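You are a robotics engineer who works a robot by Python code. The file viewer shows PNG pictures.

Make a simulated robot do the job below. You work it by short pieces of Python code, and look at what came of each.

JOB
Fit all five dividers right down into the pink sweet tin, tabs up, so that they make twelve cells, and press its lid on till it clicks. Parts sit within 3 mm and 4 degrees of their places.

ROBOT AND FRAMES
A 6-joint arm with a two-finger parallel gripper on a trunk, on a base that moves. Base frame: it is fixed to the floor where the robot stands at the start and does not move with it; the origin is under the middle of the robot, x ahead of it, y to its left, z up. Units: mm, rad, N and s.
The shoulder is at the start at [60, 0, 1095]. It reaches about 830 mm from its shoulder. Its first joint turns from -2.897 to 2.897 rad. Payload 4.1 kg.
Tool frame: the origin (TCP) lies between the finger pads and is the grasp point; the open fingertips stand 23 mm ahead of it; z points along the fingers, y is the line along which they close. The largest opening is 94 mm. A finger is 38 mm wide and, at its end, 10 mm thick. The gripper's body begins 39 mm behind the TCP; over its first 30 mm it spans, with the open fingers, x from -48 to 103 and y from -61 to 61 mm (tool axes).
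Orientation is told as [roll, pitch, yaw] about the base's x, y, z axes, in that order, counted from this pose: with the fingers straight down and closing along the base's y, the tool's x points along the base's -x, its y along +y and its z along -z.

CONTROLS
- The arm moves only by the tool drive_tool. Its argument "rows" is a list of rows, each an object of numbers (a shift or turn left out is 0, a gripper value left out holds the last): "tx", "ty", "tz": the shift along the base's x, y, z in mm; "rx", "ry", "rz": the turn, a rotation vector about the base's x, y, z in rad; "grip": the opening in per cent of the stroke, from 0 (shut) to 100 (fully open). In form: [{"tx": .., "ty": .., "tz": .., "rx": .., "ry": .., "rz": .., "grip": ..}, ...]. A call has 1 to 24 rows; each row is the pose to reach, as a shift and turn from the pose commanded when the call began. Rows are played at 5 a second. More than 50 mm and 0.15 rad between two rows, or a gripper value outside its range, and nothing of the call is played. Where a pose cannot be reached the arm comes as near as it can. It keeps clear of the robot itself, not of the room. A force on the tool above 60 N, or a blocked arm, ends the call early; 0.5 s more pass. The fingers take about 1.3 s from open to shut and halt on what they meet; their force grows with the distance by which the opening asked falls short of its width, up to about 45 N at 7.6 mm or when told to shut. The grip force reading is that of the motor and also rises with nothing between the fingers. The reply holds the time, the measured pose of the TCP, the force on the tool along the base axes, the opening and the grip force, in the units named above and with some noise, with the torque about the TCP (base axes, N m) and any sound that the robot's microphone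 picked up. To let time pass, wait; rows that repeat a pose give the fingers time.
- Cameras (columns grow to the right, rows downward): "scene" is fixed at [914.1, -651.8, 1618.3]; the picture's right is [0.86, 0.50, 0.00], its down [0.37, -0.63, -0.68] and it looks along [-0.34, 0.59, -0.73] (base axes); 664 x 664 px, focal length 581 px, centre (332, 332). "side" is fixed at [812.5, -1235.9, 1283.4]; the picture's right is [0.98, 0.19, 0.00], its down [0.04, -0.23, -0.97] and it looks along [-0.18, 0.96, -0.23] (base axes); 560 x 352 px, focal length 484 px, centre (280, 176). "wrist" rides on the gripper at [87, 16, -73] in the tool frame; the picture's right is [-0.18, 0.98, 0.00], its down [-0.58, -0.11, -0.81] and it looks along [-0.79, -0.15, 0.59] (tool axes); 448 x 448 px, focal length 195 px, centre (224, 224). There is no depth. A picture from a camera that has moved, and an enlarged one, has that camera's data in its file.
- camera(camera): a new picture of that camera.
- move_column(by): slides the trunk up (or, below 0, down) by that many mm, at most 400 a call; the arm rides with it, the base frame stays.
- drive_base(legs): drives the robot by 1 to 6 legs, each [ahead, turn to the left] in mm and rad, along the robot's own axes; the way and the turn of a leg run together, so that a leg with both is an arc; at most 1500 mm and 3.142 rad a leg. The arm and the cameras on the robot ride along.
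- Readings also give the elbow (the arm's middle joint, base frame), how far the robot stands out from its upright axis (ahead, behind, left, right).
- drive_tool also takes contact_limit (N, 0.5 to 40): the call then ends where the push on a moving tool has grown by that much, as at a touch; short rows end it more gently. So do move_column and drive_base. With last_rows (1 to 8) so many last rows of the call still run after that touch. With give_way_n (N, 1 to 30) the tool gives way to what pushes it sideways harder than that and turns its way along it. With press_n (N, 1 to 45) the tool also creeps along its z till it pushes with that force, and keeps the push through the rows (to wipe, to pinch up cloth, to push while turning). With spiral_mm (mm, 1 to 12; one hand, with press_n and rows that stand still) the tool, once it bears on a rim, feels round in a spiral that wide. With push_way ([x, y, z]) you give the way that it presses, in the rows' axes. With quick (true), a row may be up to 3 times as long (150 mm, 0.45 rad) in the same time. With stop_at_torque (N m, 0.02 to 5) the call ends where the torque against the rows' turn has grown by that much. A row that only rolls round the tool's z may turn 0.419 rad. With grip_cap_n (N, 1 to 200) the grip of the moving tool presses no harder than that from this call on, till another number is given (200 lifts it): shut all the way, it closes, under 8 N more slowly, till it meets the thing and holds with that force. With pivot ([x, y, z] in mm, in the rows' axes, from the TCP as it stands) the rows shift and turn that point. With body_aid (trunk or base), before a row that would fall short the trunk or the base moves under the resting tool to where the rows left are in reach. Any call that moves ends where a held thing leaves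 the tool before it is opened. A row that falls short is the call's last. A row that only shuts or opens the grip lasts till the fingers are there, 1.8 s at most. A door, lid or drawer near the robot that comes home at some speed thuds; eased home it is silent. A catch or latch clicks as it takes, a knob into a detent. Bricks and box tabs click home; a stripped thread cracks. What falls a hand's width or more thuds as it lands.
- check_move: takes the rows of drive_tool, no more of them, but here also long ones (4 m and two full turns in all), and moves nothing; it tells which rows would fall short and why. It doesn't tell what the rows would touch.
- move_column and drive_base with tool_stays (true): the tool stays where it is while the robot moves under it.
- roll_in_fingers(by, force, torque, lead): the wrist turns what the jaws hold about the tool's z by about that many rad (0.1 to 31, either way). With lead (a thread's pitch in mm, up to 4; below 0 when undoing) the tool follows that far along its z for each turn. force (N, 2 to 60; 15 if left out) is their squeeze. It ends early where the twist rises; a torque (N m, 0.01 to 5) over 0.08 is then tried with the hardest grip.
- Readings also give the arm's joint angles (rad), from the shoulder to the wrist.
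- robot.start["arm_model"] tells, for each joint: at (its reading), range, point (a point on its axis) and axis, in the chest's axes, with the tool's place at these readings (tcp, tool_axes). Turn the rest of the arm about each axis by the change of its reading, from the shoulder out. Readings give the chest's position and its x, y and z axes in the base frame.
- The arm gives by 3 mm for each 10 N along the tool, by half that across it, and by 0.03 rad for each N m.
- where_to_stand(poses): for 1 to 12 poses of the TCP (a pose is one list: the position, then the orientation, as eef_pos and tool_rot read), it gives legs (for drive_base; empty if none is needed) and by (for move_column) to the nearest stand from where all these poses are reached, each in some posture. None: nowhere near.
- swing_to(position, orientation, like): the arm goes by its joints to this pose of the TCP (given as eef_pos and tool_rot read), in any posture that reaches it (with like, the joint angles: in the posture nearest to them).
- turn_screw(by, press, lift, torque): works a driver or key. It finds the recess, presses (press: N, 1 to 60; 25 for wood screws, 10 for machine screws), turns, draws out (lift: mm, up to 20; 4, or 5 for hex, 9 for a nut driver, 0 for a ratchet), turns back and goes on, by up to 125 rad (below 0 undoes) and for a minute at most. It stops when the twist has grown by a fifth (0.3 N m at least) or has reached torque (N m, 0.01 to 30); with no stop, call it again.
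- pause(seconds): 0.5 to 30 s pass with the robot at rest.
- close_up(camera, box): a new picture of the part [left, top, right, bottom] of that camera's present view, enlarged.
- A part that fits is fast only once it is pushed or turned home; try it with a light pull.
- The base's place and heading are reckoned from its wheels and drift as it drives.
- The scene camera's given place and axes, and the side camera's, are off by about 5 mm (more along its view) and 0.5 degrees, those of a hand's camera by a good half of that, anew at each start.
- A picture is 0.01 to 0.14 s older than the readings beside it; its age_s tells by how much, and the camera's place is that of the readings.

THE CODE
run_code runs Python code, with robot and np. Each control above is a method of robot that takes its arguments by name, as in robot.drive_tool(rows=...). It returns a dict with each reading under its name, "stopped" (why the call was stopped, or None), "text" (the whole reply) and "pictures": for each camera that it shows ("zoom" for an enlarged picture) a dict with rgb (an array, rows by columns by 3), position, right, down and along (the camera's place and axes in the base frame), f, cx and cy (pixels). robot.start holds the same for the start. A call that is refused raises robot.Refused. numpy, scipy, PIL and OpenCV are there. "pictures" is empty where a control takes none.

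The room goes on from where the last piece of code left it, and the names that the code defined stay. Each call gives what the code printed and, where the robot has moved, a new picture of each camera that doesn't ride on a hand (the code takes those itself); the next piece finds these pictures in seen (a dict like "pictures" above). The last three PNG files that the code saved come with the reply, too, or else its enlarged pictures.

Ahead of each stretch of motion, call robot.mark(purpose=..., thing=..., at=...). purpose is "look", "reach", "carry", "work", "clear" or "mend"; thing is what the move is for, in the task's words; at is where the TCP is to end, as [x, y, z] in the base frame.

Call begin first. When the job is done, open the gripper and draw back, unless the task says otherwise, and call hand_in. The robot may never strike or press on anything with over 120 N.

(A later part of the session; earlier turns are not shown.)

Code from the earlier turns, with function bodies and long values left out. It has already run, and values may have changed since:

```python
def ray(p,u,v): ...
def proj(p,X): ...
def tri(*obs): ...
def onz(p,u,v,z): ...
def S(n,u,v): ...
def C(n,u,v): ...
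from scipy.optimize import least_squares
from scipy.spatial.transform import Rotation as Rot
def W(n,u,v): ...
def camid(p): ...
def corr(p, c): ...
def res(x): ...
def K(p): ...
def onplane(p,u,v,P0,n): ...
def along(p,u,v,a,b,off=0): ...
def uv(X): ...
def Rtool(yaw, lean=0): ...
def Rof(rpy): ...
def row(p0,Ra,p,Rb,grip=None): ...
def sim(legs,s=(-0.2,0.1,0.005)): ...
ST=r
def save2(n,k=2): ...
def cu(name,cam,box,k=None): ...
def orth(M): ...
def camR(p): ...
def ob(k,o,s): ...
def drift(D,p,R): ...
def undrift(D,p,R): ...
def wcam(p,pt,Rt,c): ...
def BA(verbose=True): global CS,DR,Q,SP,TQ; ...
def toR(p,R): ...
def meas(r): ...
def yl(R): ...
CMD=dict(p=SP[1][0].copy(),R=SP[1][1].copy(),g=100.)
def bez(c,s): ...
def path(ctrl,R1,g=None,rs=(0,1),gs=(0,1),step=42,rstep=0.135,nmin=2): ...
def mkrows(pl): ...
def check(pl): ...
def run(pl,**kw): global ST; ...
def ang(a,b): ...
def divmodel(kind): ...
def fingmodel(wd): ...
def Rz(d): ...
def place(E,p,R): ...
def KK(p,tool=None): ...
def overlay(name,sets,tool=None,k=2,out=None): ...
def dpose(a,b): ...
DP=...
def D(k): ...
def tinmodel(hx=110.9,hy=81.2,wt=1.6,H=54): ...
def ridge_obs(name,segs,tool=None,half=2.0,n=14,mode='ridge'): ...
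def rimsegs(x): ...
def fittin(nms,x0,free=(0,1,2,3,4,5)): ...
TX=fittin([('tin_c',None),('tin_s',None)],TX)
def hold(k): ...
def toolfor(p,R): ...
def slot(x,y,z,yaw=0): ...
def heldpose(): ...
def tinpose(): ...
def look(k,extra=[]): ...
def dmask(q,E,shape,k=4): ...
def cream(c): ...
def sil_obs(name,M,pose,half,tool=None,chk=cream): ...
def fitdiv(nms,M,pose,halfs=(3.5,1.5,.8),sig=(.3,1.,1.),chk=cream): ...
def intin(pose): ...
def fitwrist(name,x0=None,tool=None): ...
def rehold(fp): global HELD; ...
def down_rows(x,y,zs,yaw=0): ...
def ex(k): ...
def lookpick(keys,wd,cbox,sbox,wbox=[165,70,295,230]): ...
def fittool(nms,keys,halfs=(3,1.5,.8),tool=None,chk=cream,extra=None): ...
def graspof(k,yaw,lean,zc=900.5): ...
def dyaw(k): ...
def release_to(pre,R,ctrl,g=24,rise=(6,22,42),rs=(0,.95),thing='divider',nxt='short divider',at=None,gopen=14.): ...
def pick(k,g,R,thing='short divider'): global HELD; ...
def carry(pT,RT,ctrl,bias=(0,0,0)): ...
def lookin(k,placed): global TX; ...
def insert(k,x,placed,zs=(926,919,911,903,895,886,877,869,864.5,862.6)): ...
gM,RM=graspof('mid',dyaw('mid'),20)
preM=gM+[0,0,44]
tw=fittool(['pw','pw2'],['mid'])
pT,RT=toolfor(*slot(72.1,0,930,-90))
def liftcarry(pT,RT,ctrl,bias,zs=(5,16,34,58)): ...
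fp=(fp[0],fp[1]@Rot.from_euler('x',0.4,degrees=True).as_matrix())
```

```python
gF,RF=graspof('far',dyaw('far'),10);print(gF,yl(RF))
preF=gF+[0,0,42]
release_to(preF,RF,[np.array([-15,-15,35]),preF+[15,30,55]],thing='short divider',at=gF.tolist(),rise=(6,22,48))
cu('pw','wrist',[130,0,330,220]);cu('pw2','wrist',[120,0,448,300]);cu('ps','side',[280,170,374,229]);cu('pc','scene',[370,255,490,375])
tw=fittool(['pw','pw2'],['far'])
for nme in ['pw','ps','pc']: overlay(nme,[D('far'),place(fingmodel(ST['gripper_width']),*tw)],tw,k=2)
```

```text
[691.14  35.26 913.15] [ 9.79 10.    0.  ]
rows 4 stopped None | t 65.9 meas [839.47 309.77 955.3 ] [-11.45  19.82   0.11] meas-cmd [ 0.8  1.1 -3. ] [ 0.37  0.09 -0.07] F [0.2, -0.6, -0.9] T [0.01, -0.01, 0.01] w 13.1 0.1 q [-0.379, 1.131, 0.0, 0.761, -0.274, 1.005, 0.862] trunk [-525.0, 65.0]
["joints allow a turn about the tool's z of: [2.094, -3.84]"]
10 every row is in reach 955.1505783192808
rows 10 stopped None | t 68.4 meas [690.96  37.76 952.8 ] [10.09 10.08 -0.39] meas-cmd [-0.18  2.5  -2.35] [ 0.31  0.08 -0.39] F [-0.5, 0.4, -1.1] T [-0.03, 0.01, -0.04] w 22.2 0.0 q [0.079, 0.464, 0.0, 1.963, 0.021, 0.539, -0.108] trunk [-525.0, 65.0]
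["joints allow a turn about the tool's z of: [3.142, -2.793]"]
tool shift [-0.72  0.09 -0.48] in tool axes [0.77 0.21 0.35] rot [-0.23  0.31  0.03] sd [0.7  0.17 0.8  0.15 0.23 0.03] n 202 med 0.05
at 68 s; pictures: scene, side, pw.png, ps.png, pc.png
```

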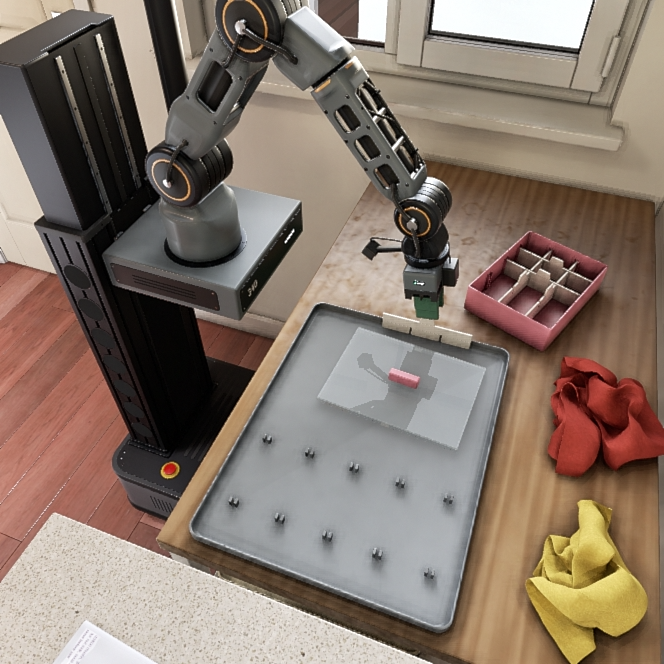

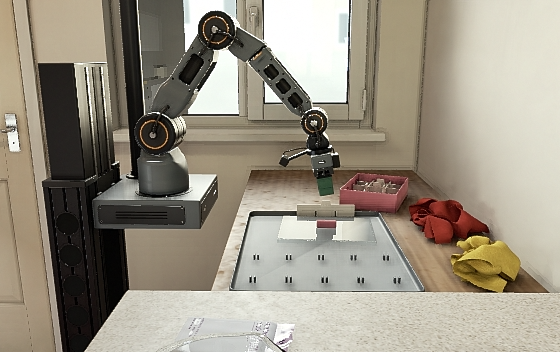

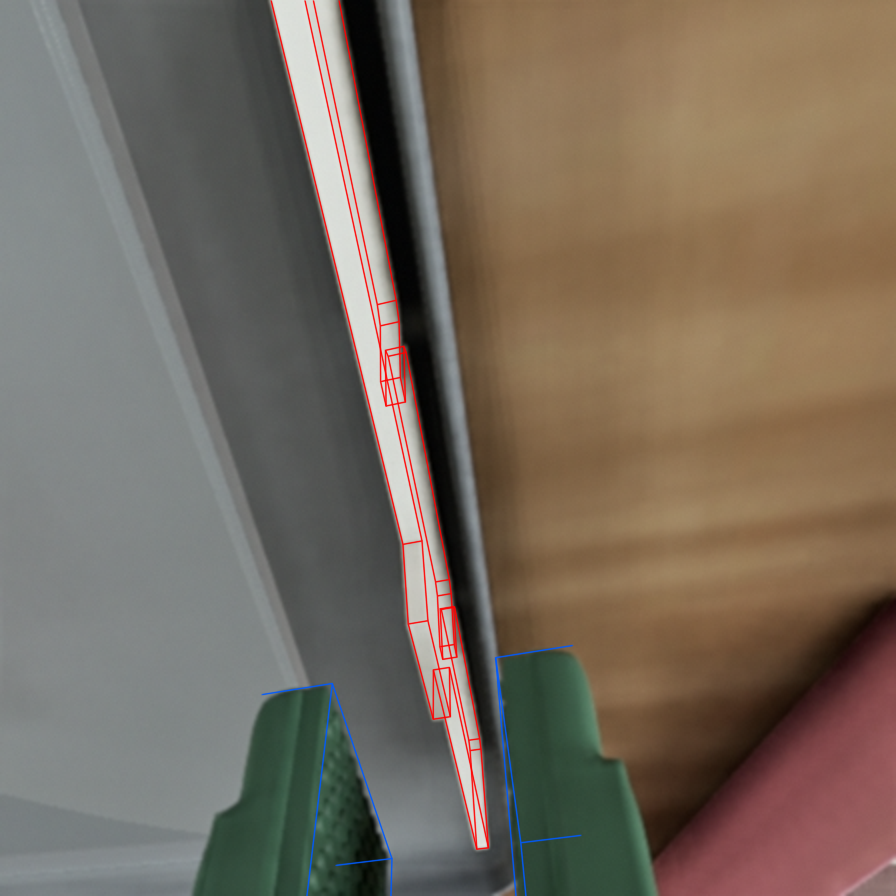

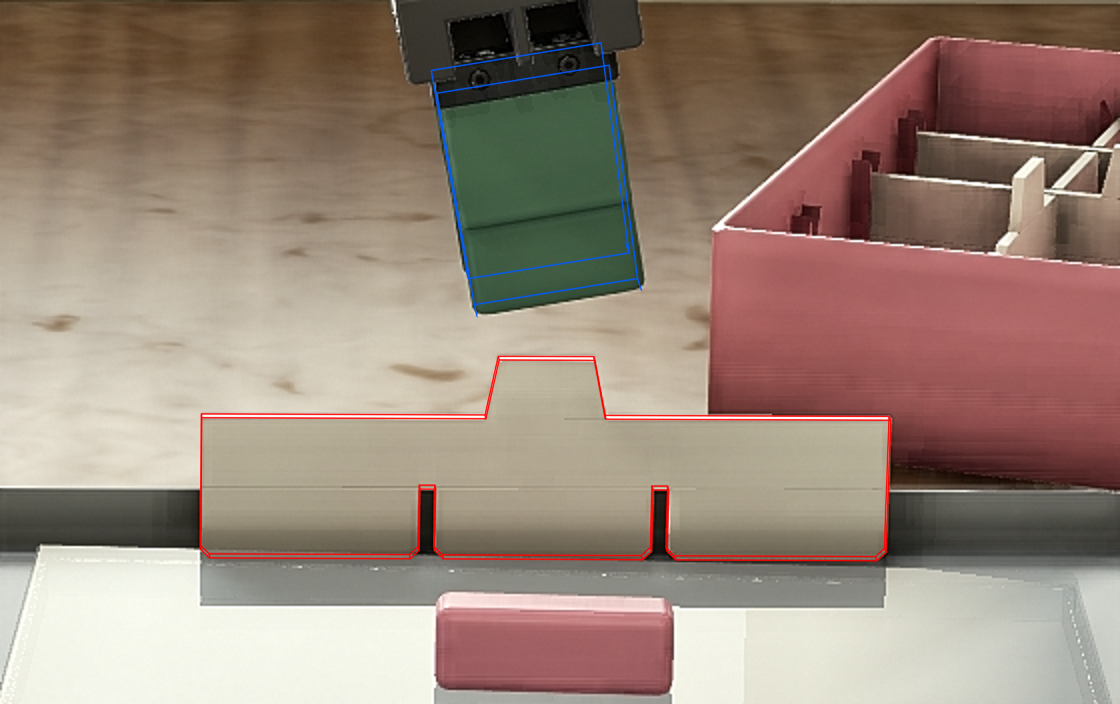

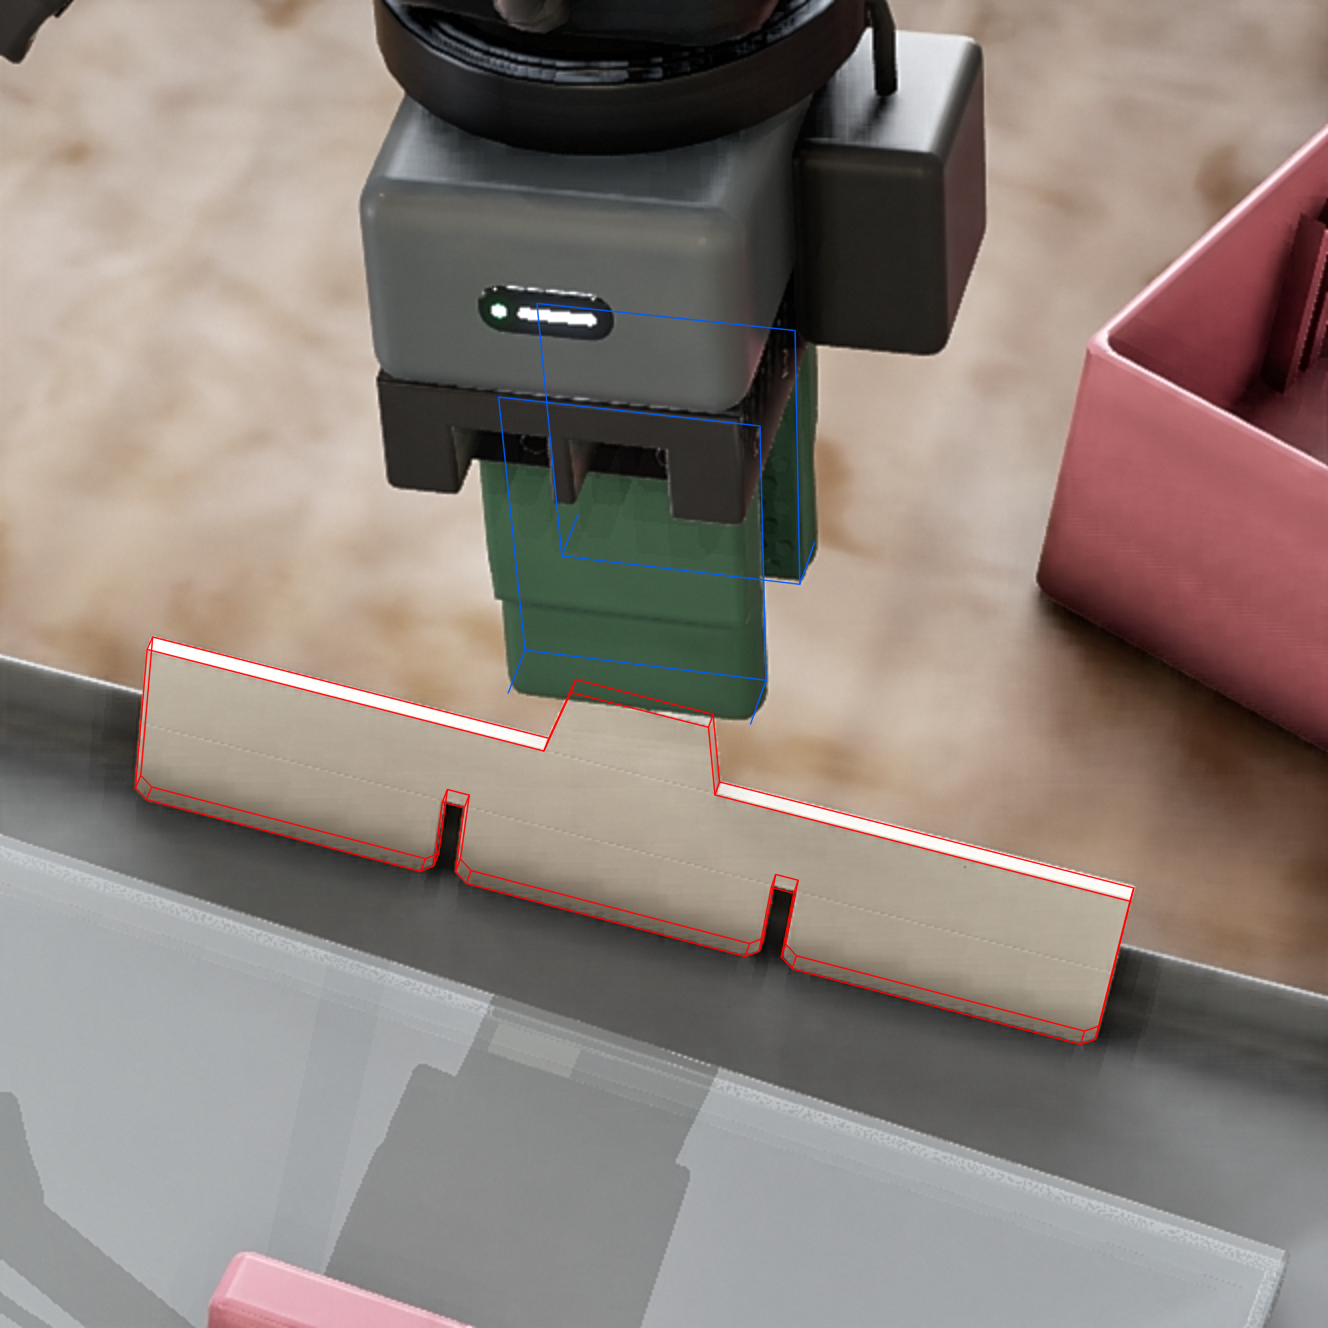

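```python
CMD['p']=CMD['p']+[-0.4,0,0]
cu('ic','scene',[462,205,612,355]);cu('is','side',[328,152,422,211])
TX=fittin([('ic',None),('is',None)],TX,free=(0,1,2))
DP['L']=slot(0,-26.75,864.3);DP['R']=slot(0,26.75,864.3);DP['S']=slot(22,0,864.3,-90);DP['mid']=slot(72.1,0,864.3,-90)
pick('far',gF,RF)
pT,RT=toolfor(*slot(-39.8,0,930,-90));print(pT,yl(RT))
robot.mark(purpose='carry',thing='short divider',at=(pT-[0,0,65]).tolist())
liftcarry(pT,RT,[np.array([0,5,35]),pT+[-15,-20,35]],(0,1,0),zs=(5,17,38,62))
fp=lookin('far',['L','R','S','mid'])
```

```text
tin [825.82 236.95  78.16 110.73  80.99 916.64] n 111 [28 27 28 28] rms 0.1
rows 5 stopped None | t 70.2 meas [691.36  37.96 910.4 ] [10.09 10.08 -0.39] meas-cmd [ 0.22  2.7  -2.75] [ 0.31  0.08 -0.39] F [0.1, 0.5, 0.2] T [-0.02, 0.02, -0.01] w 2.4 45.1 q [0.08, 0.565, 0.0, 1.962, 0.024, 0.44, -0.115] trunk [-525.0, 65.0]
["joints allow a turn about the tool's z of: [3.142, -2.793]"]
[815.47 198.46 977.71] [-11.84  10.     0.  ]
11 every row is in reach
rows 11 stopped None | t 72.9 meas [815.73 202.14 976.  ] [-11.72  10.2   -0.28] meas-cmd [ 0.25  2.68 -1.71] [ 0.13  0.2  -0.28] F [-0.1, -0.1, -0.8] T [-0.01, 0.0, 0.01] w 2.3 45.0 q [-0.208, 0.887, 0.0, 1.136, -0.124, 0.976, 0.639] trunk [-525.0, 65.0]
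["joints allow a turn about the tool's z of: [2.269, -3.491]"]
tin [825.81 236.83  78.16 110.73  80.99 916.64] n 78 [26 10 15 27] rms 0.1
div shift(local) [-0.15 -0.79  0.43] rot [-0.57 -0.16 -0.04] grow 0.09 sd [0.04 0.07 0.03 0.18 0.04 0.06] n [101, 94] med 0.07
(array([-39.49,   0.37, 930.43]), array([-90.04,  -0.16,  -0.57]))
at 73 s; pictures: scene, side, h02.png, ic.png, is.png
```

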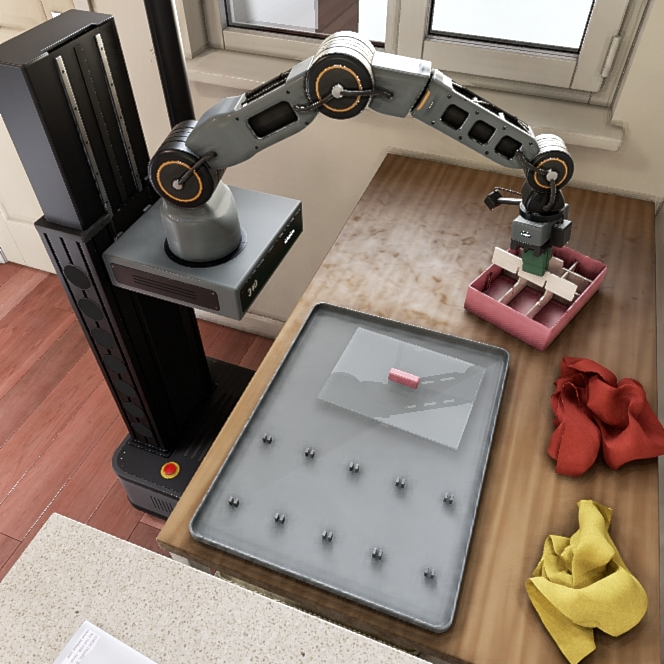

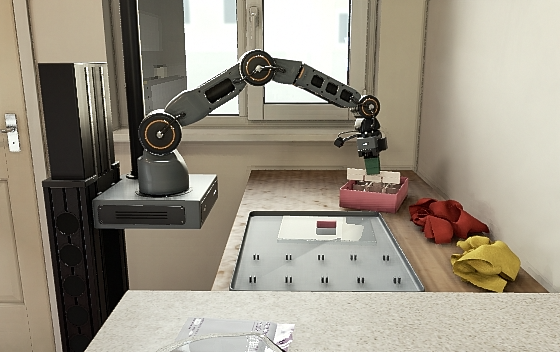

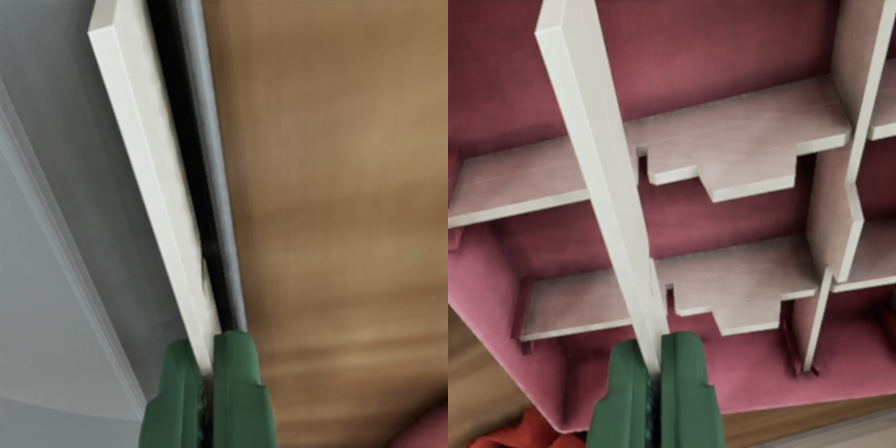

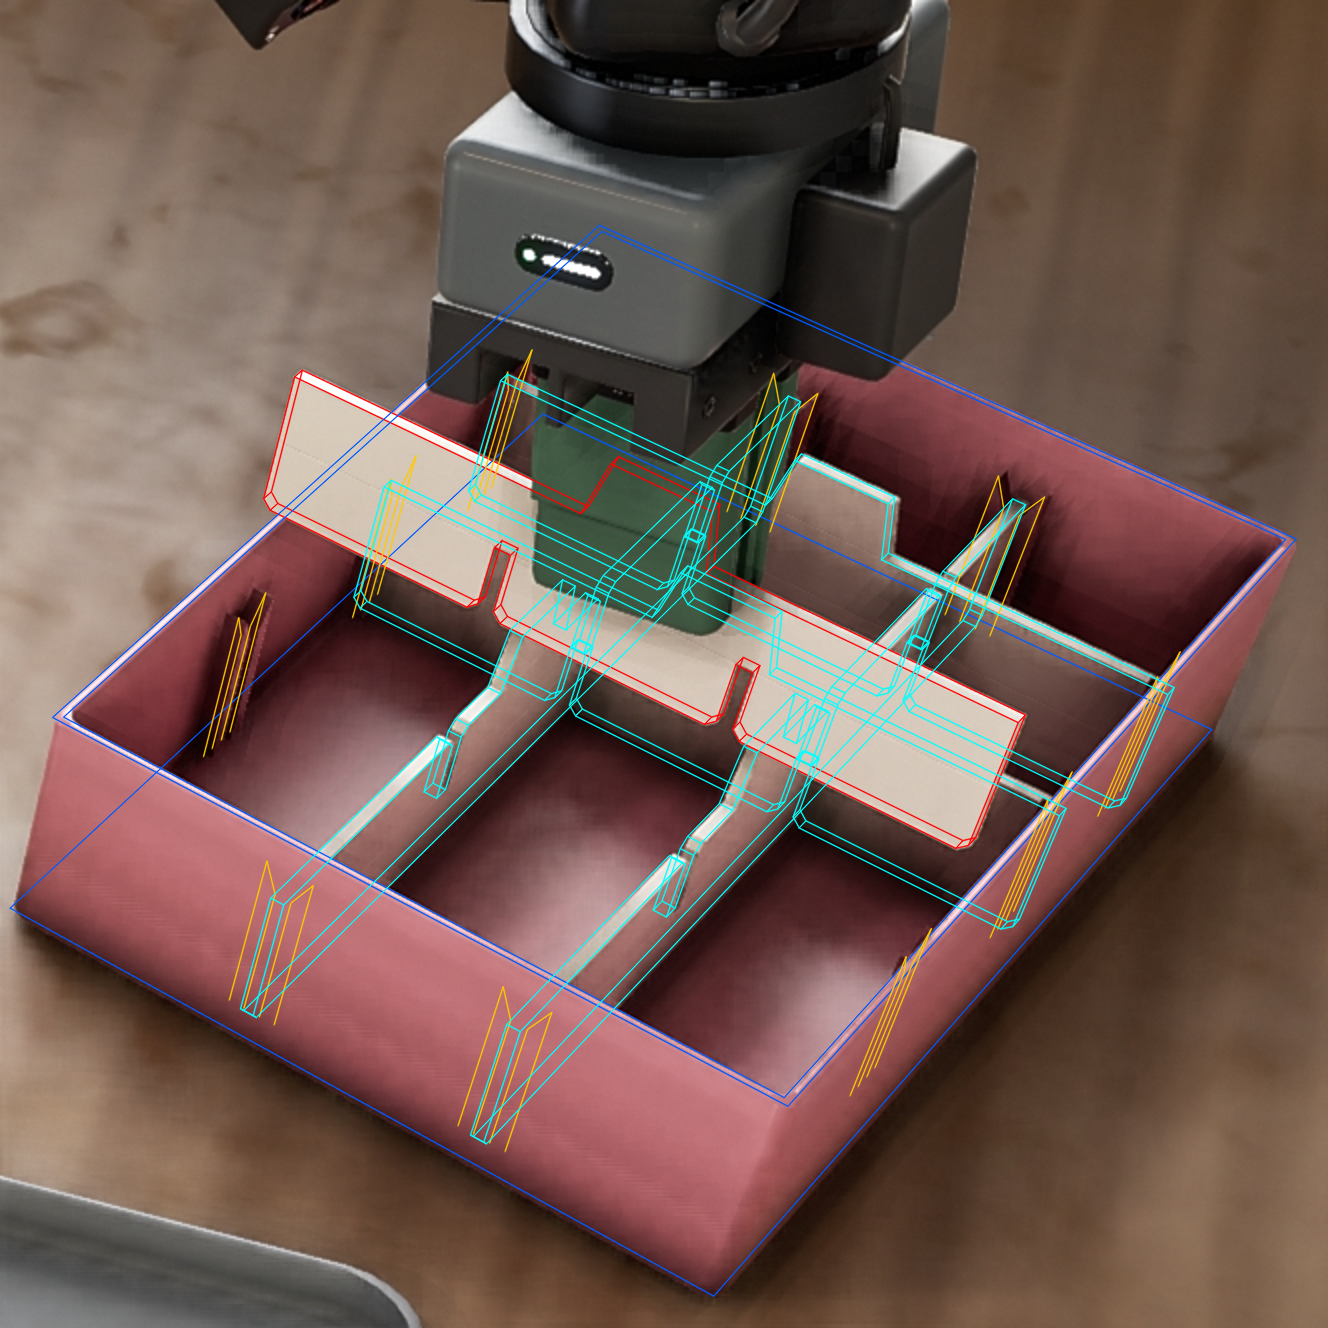

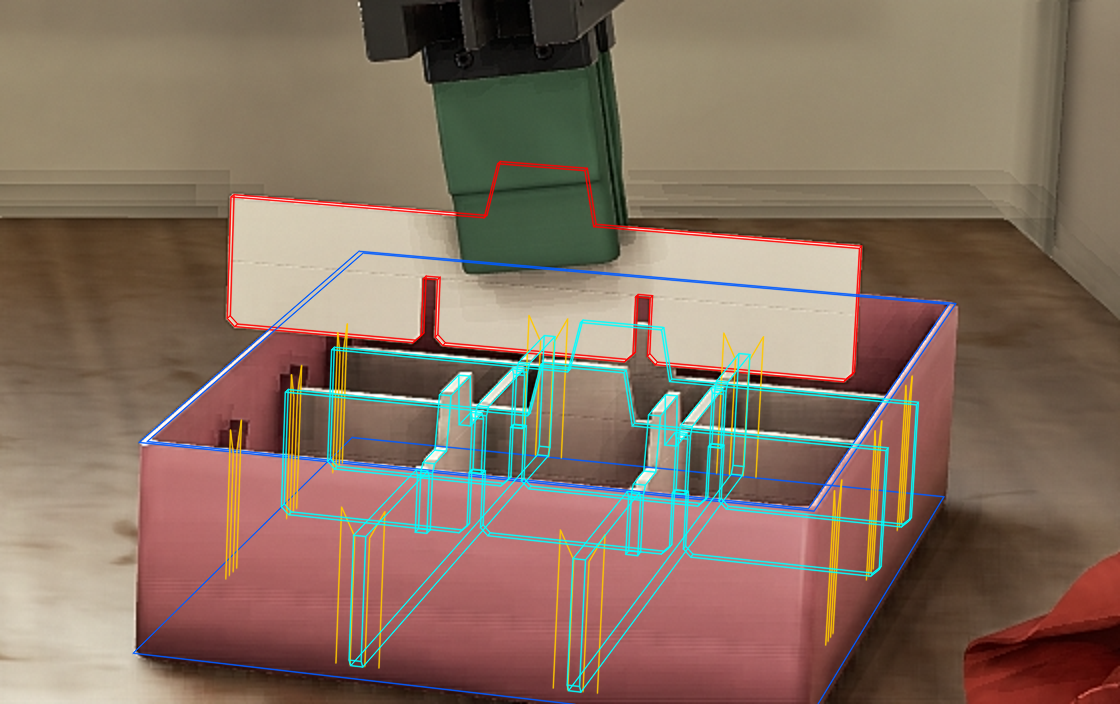

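```python
fp=(fp[0],fp[1]@Rot.from_euler('x',0.4,degrees=True).as_matrix())
rehold(fp)
insert('far',-39.8,['L','R','S','mid'],zs=(925,917,909,902,894,885,877,869,864.5,862.6));
```

```text
rows 10 stopped None | t 76.0 meas [815.93 200.44 911.1 ] [-11.82  10.03   0.11] meas-cmd [0.06 1.52 1.21] [-0.02  0.19 -0.05] F [0.2, -0.5, 4.6] T [-0.03, -0.06, 0.02] w 2.3 45.0 q [-0.202, 0.991, 0.0, 1.15, -0.124, 0.855, 0.646] trunk [-525.0, 65.0]
["joints allow a turn about the tool's z of: [2.269, -3.665]"]
at 76 s; pictures: scene, side, h02.png, ic.png, is.png
```

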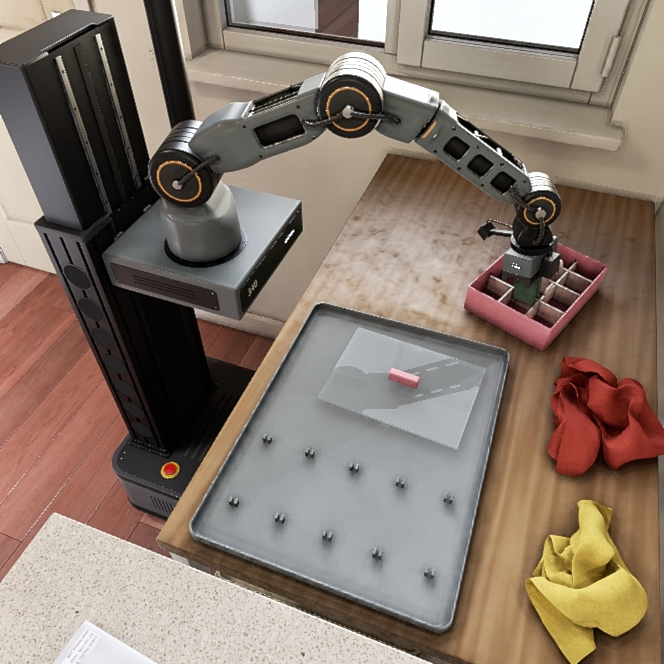

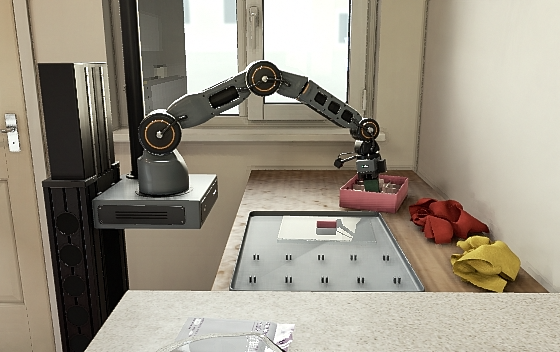

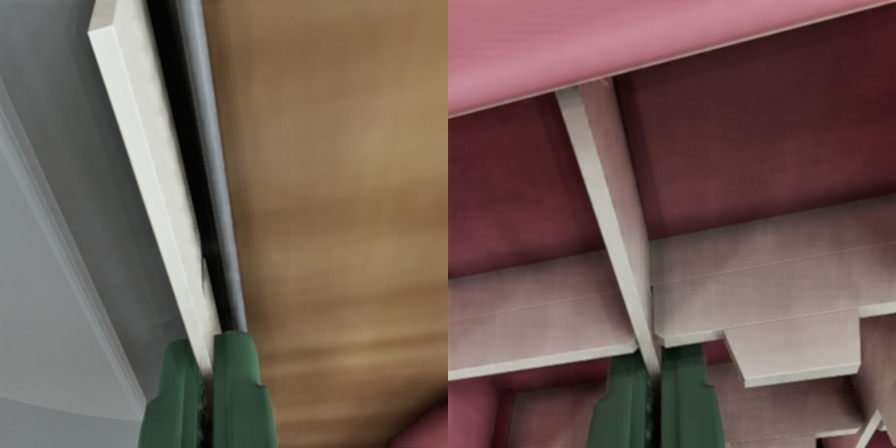

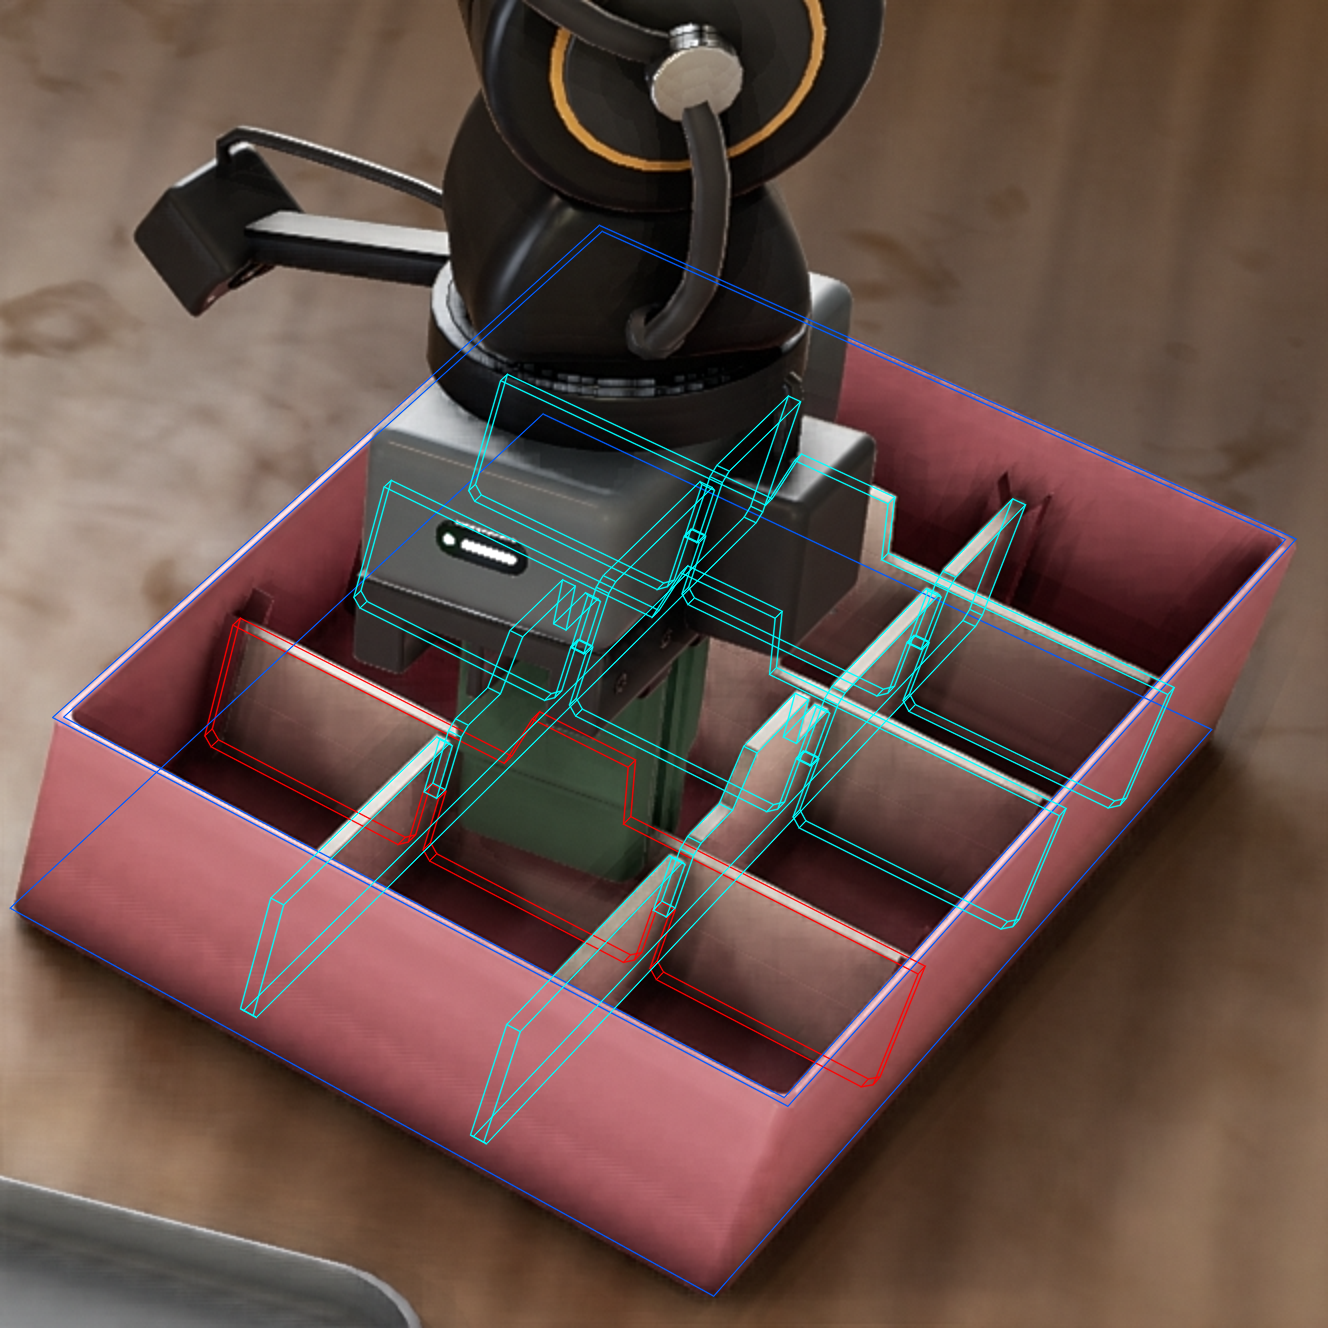

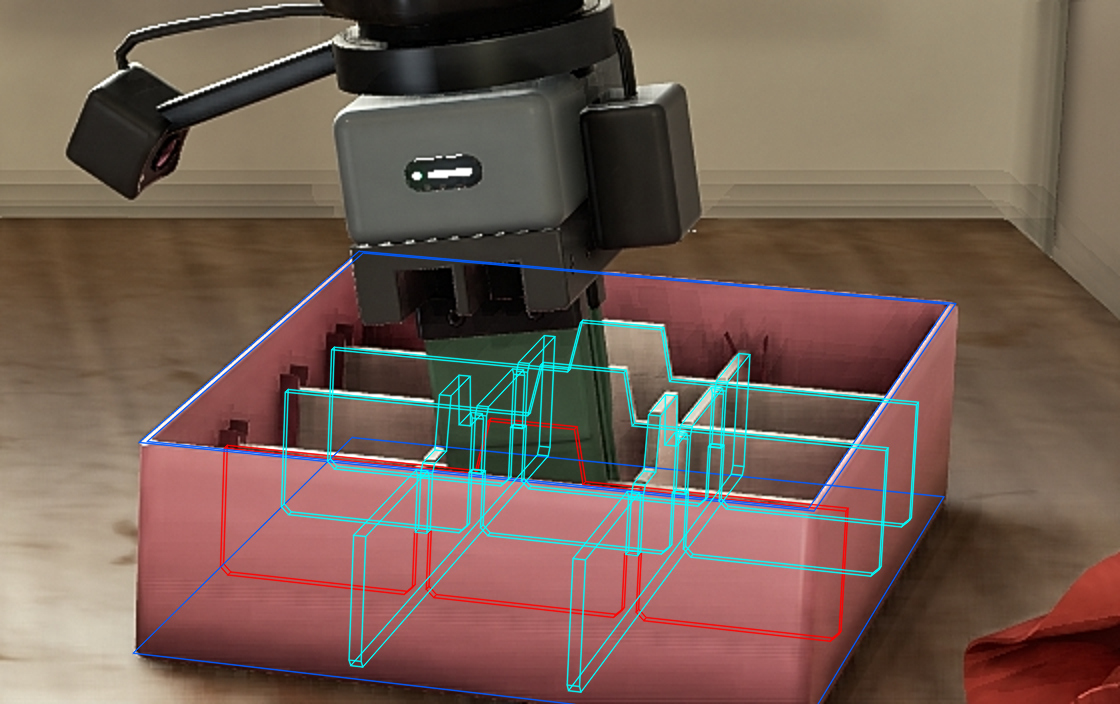

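```python
cu('lid_c','scene',[310,300,495,485],k=2);cu('lid_s','side',[272,196,382,265]);cu('lid_h','scene',[365,340,445,420],k=1)
```

```text
at 76 s; pictures: lid_c.png, lid_s.png, lid_h.png
```

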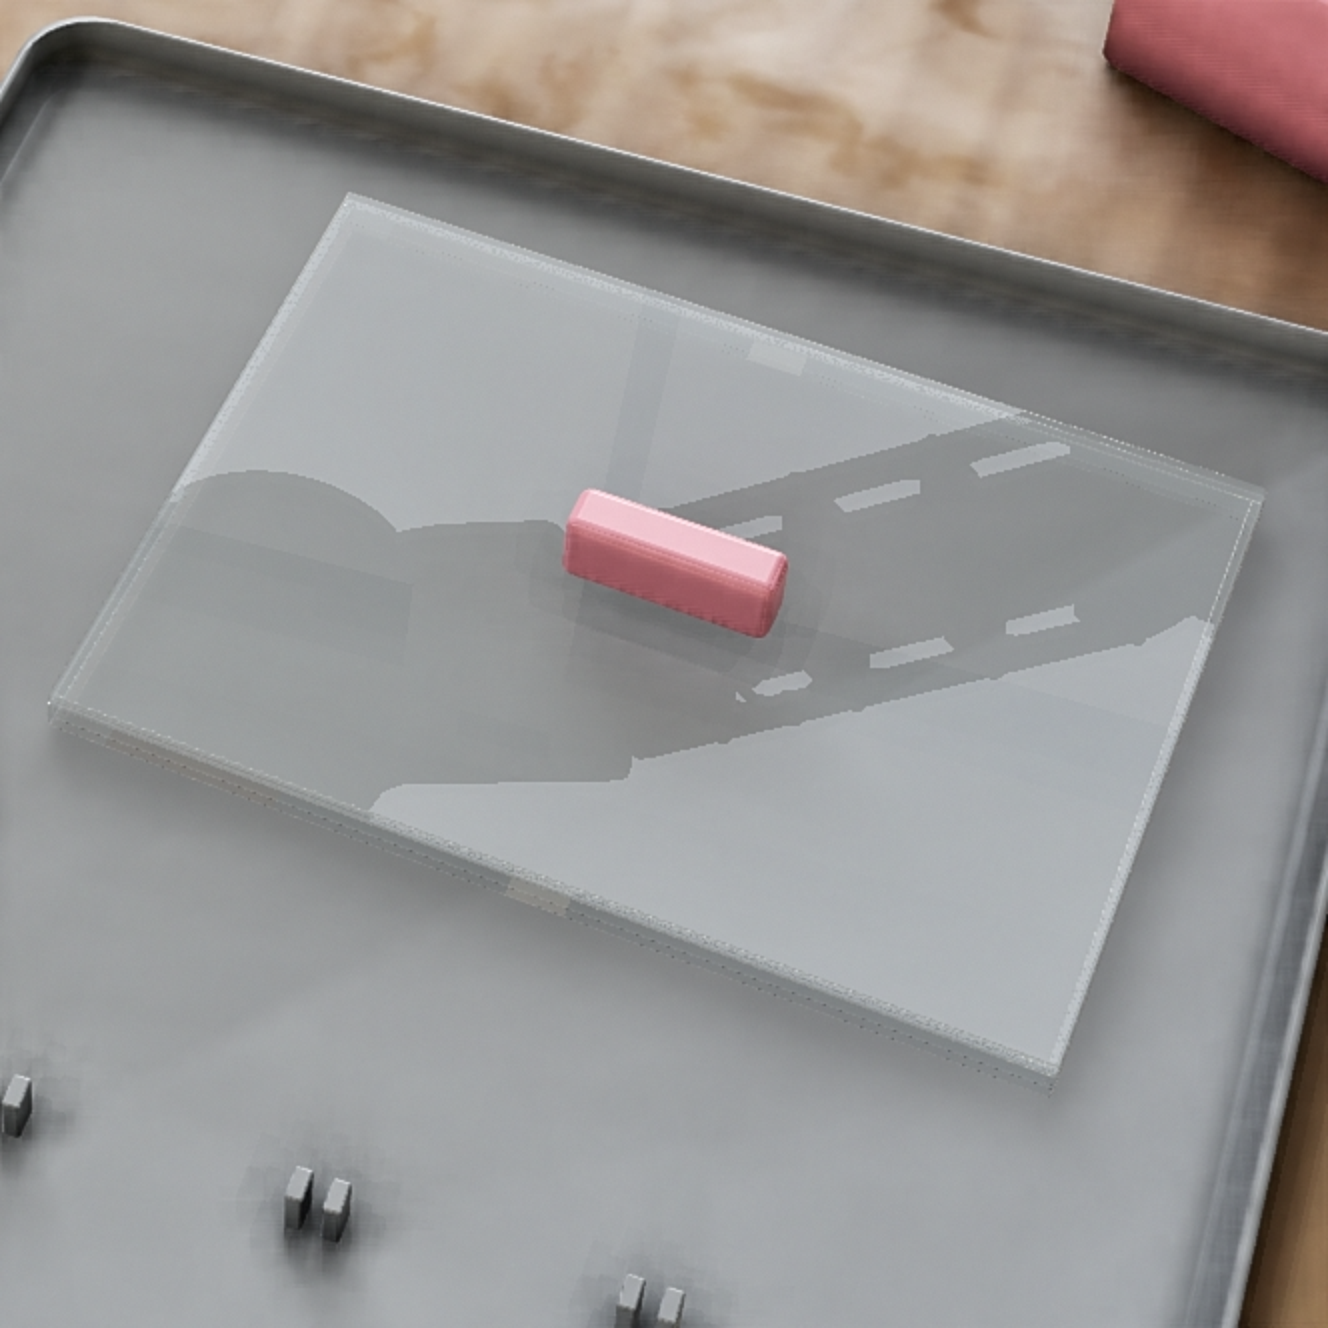

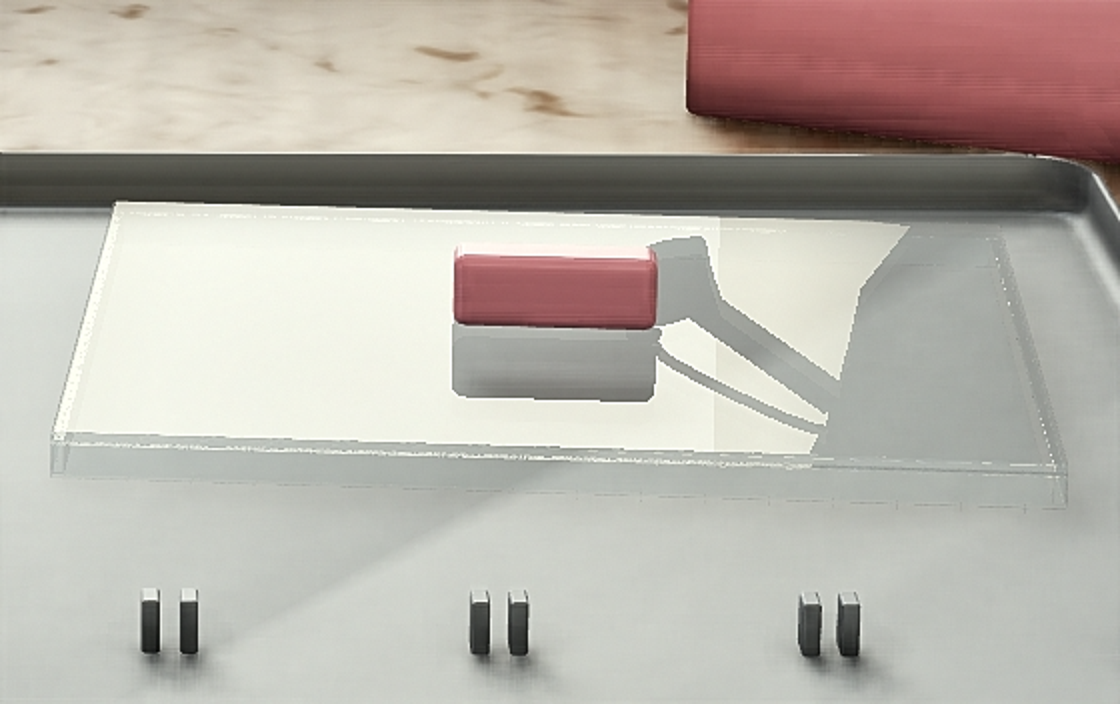

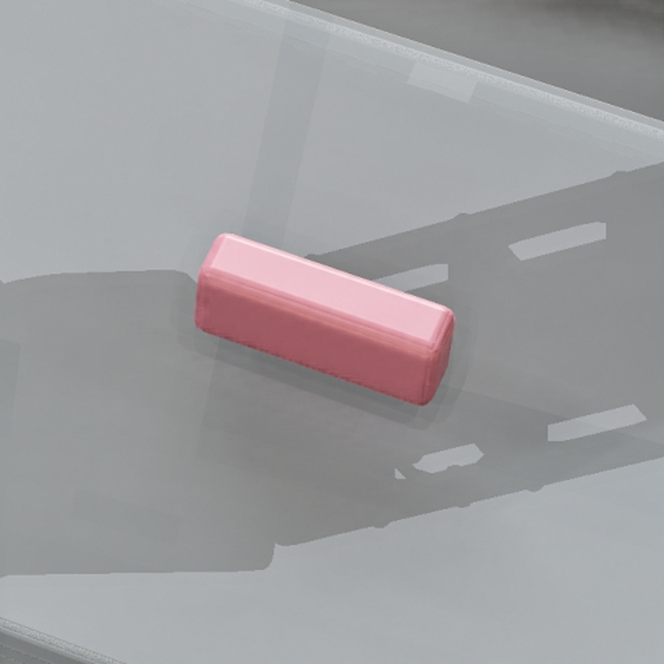

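```python
def lidc(x): return np.array([[-x[3],x[4],0],[x[3],x[4],0],[x[3],-x[4],0],[-x[3],-x[4],0]])@Rz(x[2]).T+[x[0],x[1],x[5]]
lo=[(0,S('lid_c',349,192)),(1,S('lid_c',1266,493)),(2,S('lid_c',1056,1072)),(3,S('lid_c',47,704)),(0,S('lid_s',114,201)),(3,S('lid_s',50,433)),(2,S('lid_s',1067,463))]
def f(x):
    c=lidc(x);return np.concatenate([(proj(KK(p),c[i])-[u,v])*1000/p['f'] for i,(p,u,v) in lo])
s=least_squares(f,[707,-84,5.6,115,85,876]);LX=s.x;print(LX,s.fun)
def boxm(hx,hy,z0,z1):
    E=[]
    for z in (z0,z1):
        c=[[-hx,-hy,z],[hx,-hy,z],[hx,hy,z],[-hx,hy,z]];E+=[(c[i],c[(i+1)%4]) for i in range(4)]
    E+=[([a,b,z0],[a,b,z1]) for a in (-hx,hx) for b in (-hy,hy)]
    return np.array(E,float)
LIDM=boxm(LX[3],LX[4],-10.3,0);HM=boxm(25,7,0,18)
DP['lid']=(np.array([LX[0],LX[1],LX[5]]),Rz(LX[2]))
for nme in ['lid_c','lid_s','lid_h']: overlay(nme,[place(HM,*DP['lid']),place(LIDM,*DP['lid'])],k=2)
```

```text
[707.45 -84.85   5.73 115.35  85.93 877.01] [-0.32  0.46 -0.07 -0.55 -0.05  0.5  -0.14 -0.79  0.2  -0.07  0.48  0.06  0.11  0.28]
at 76 s; pictures: lid_c.png, lid_s.png, lid_h.png
```

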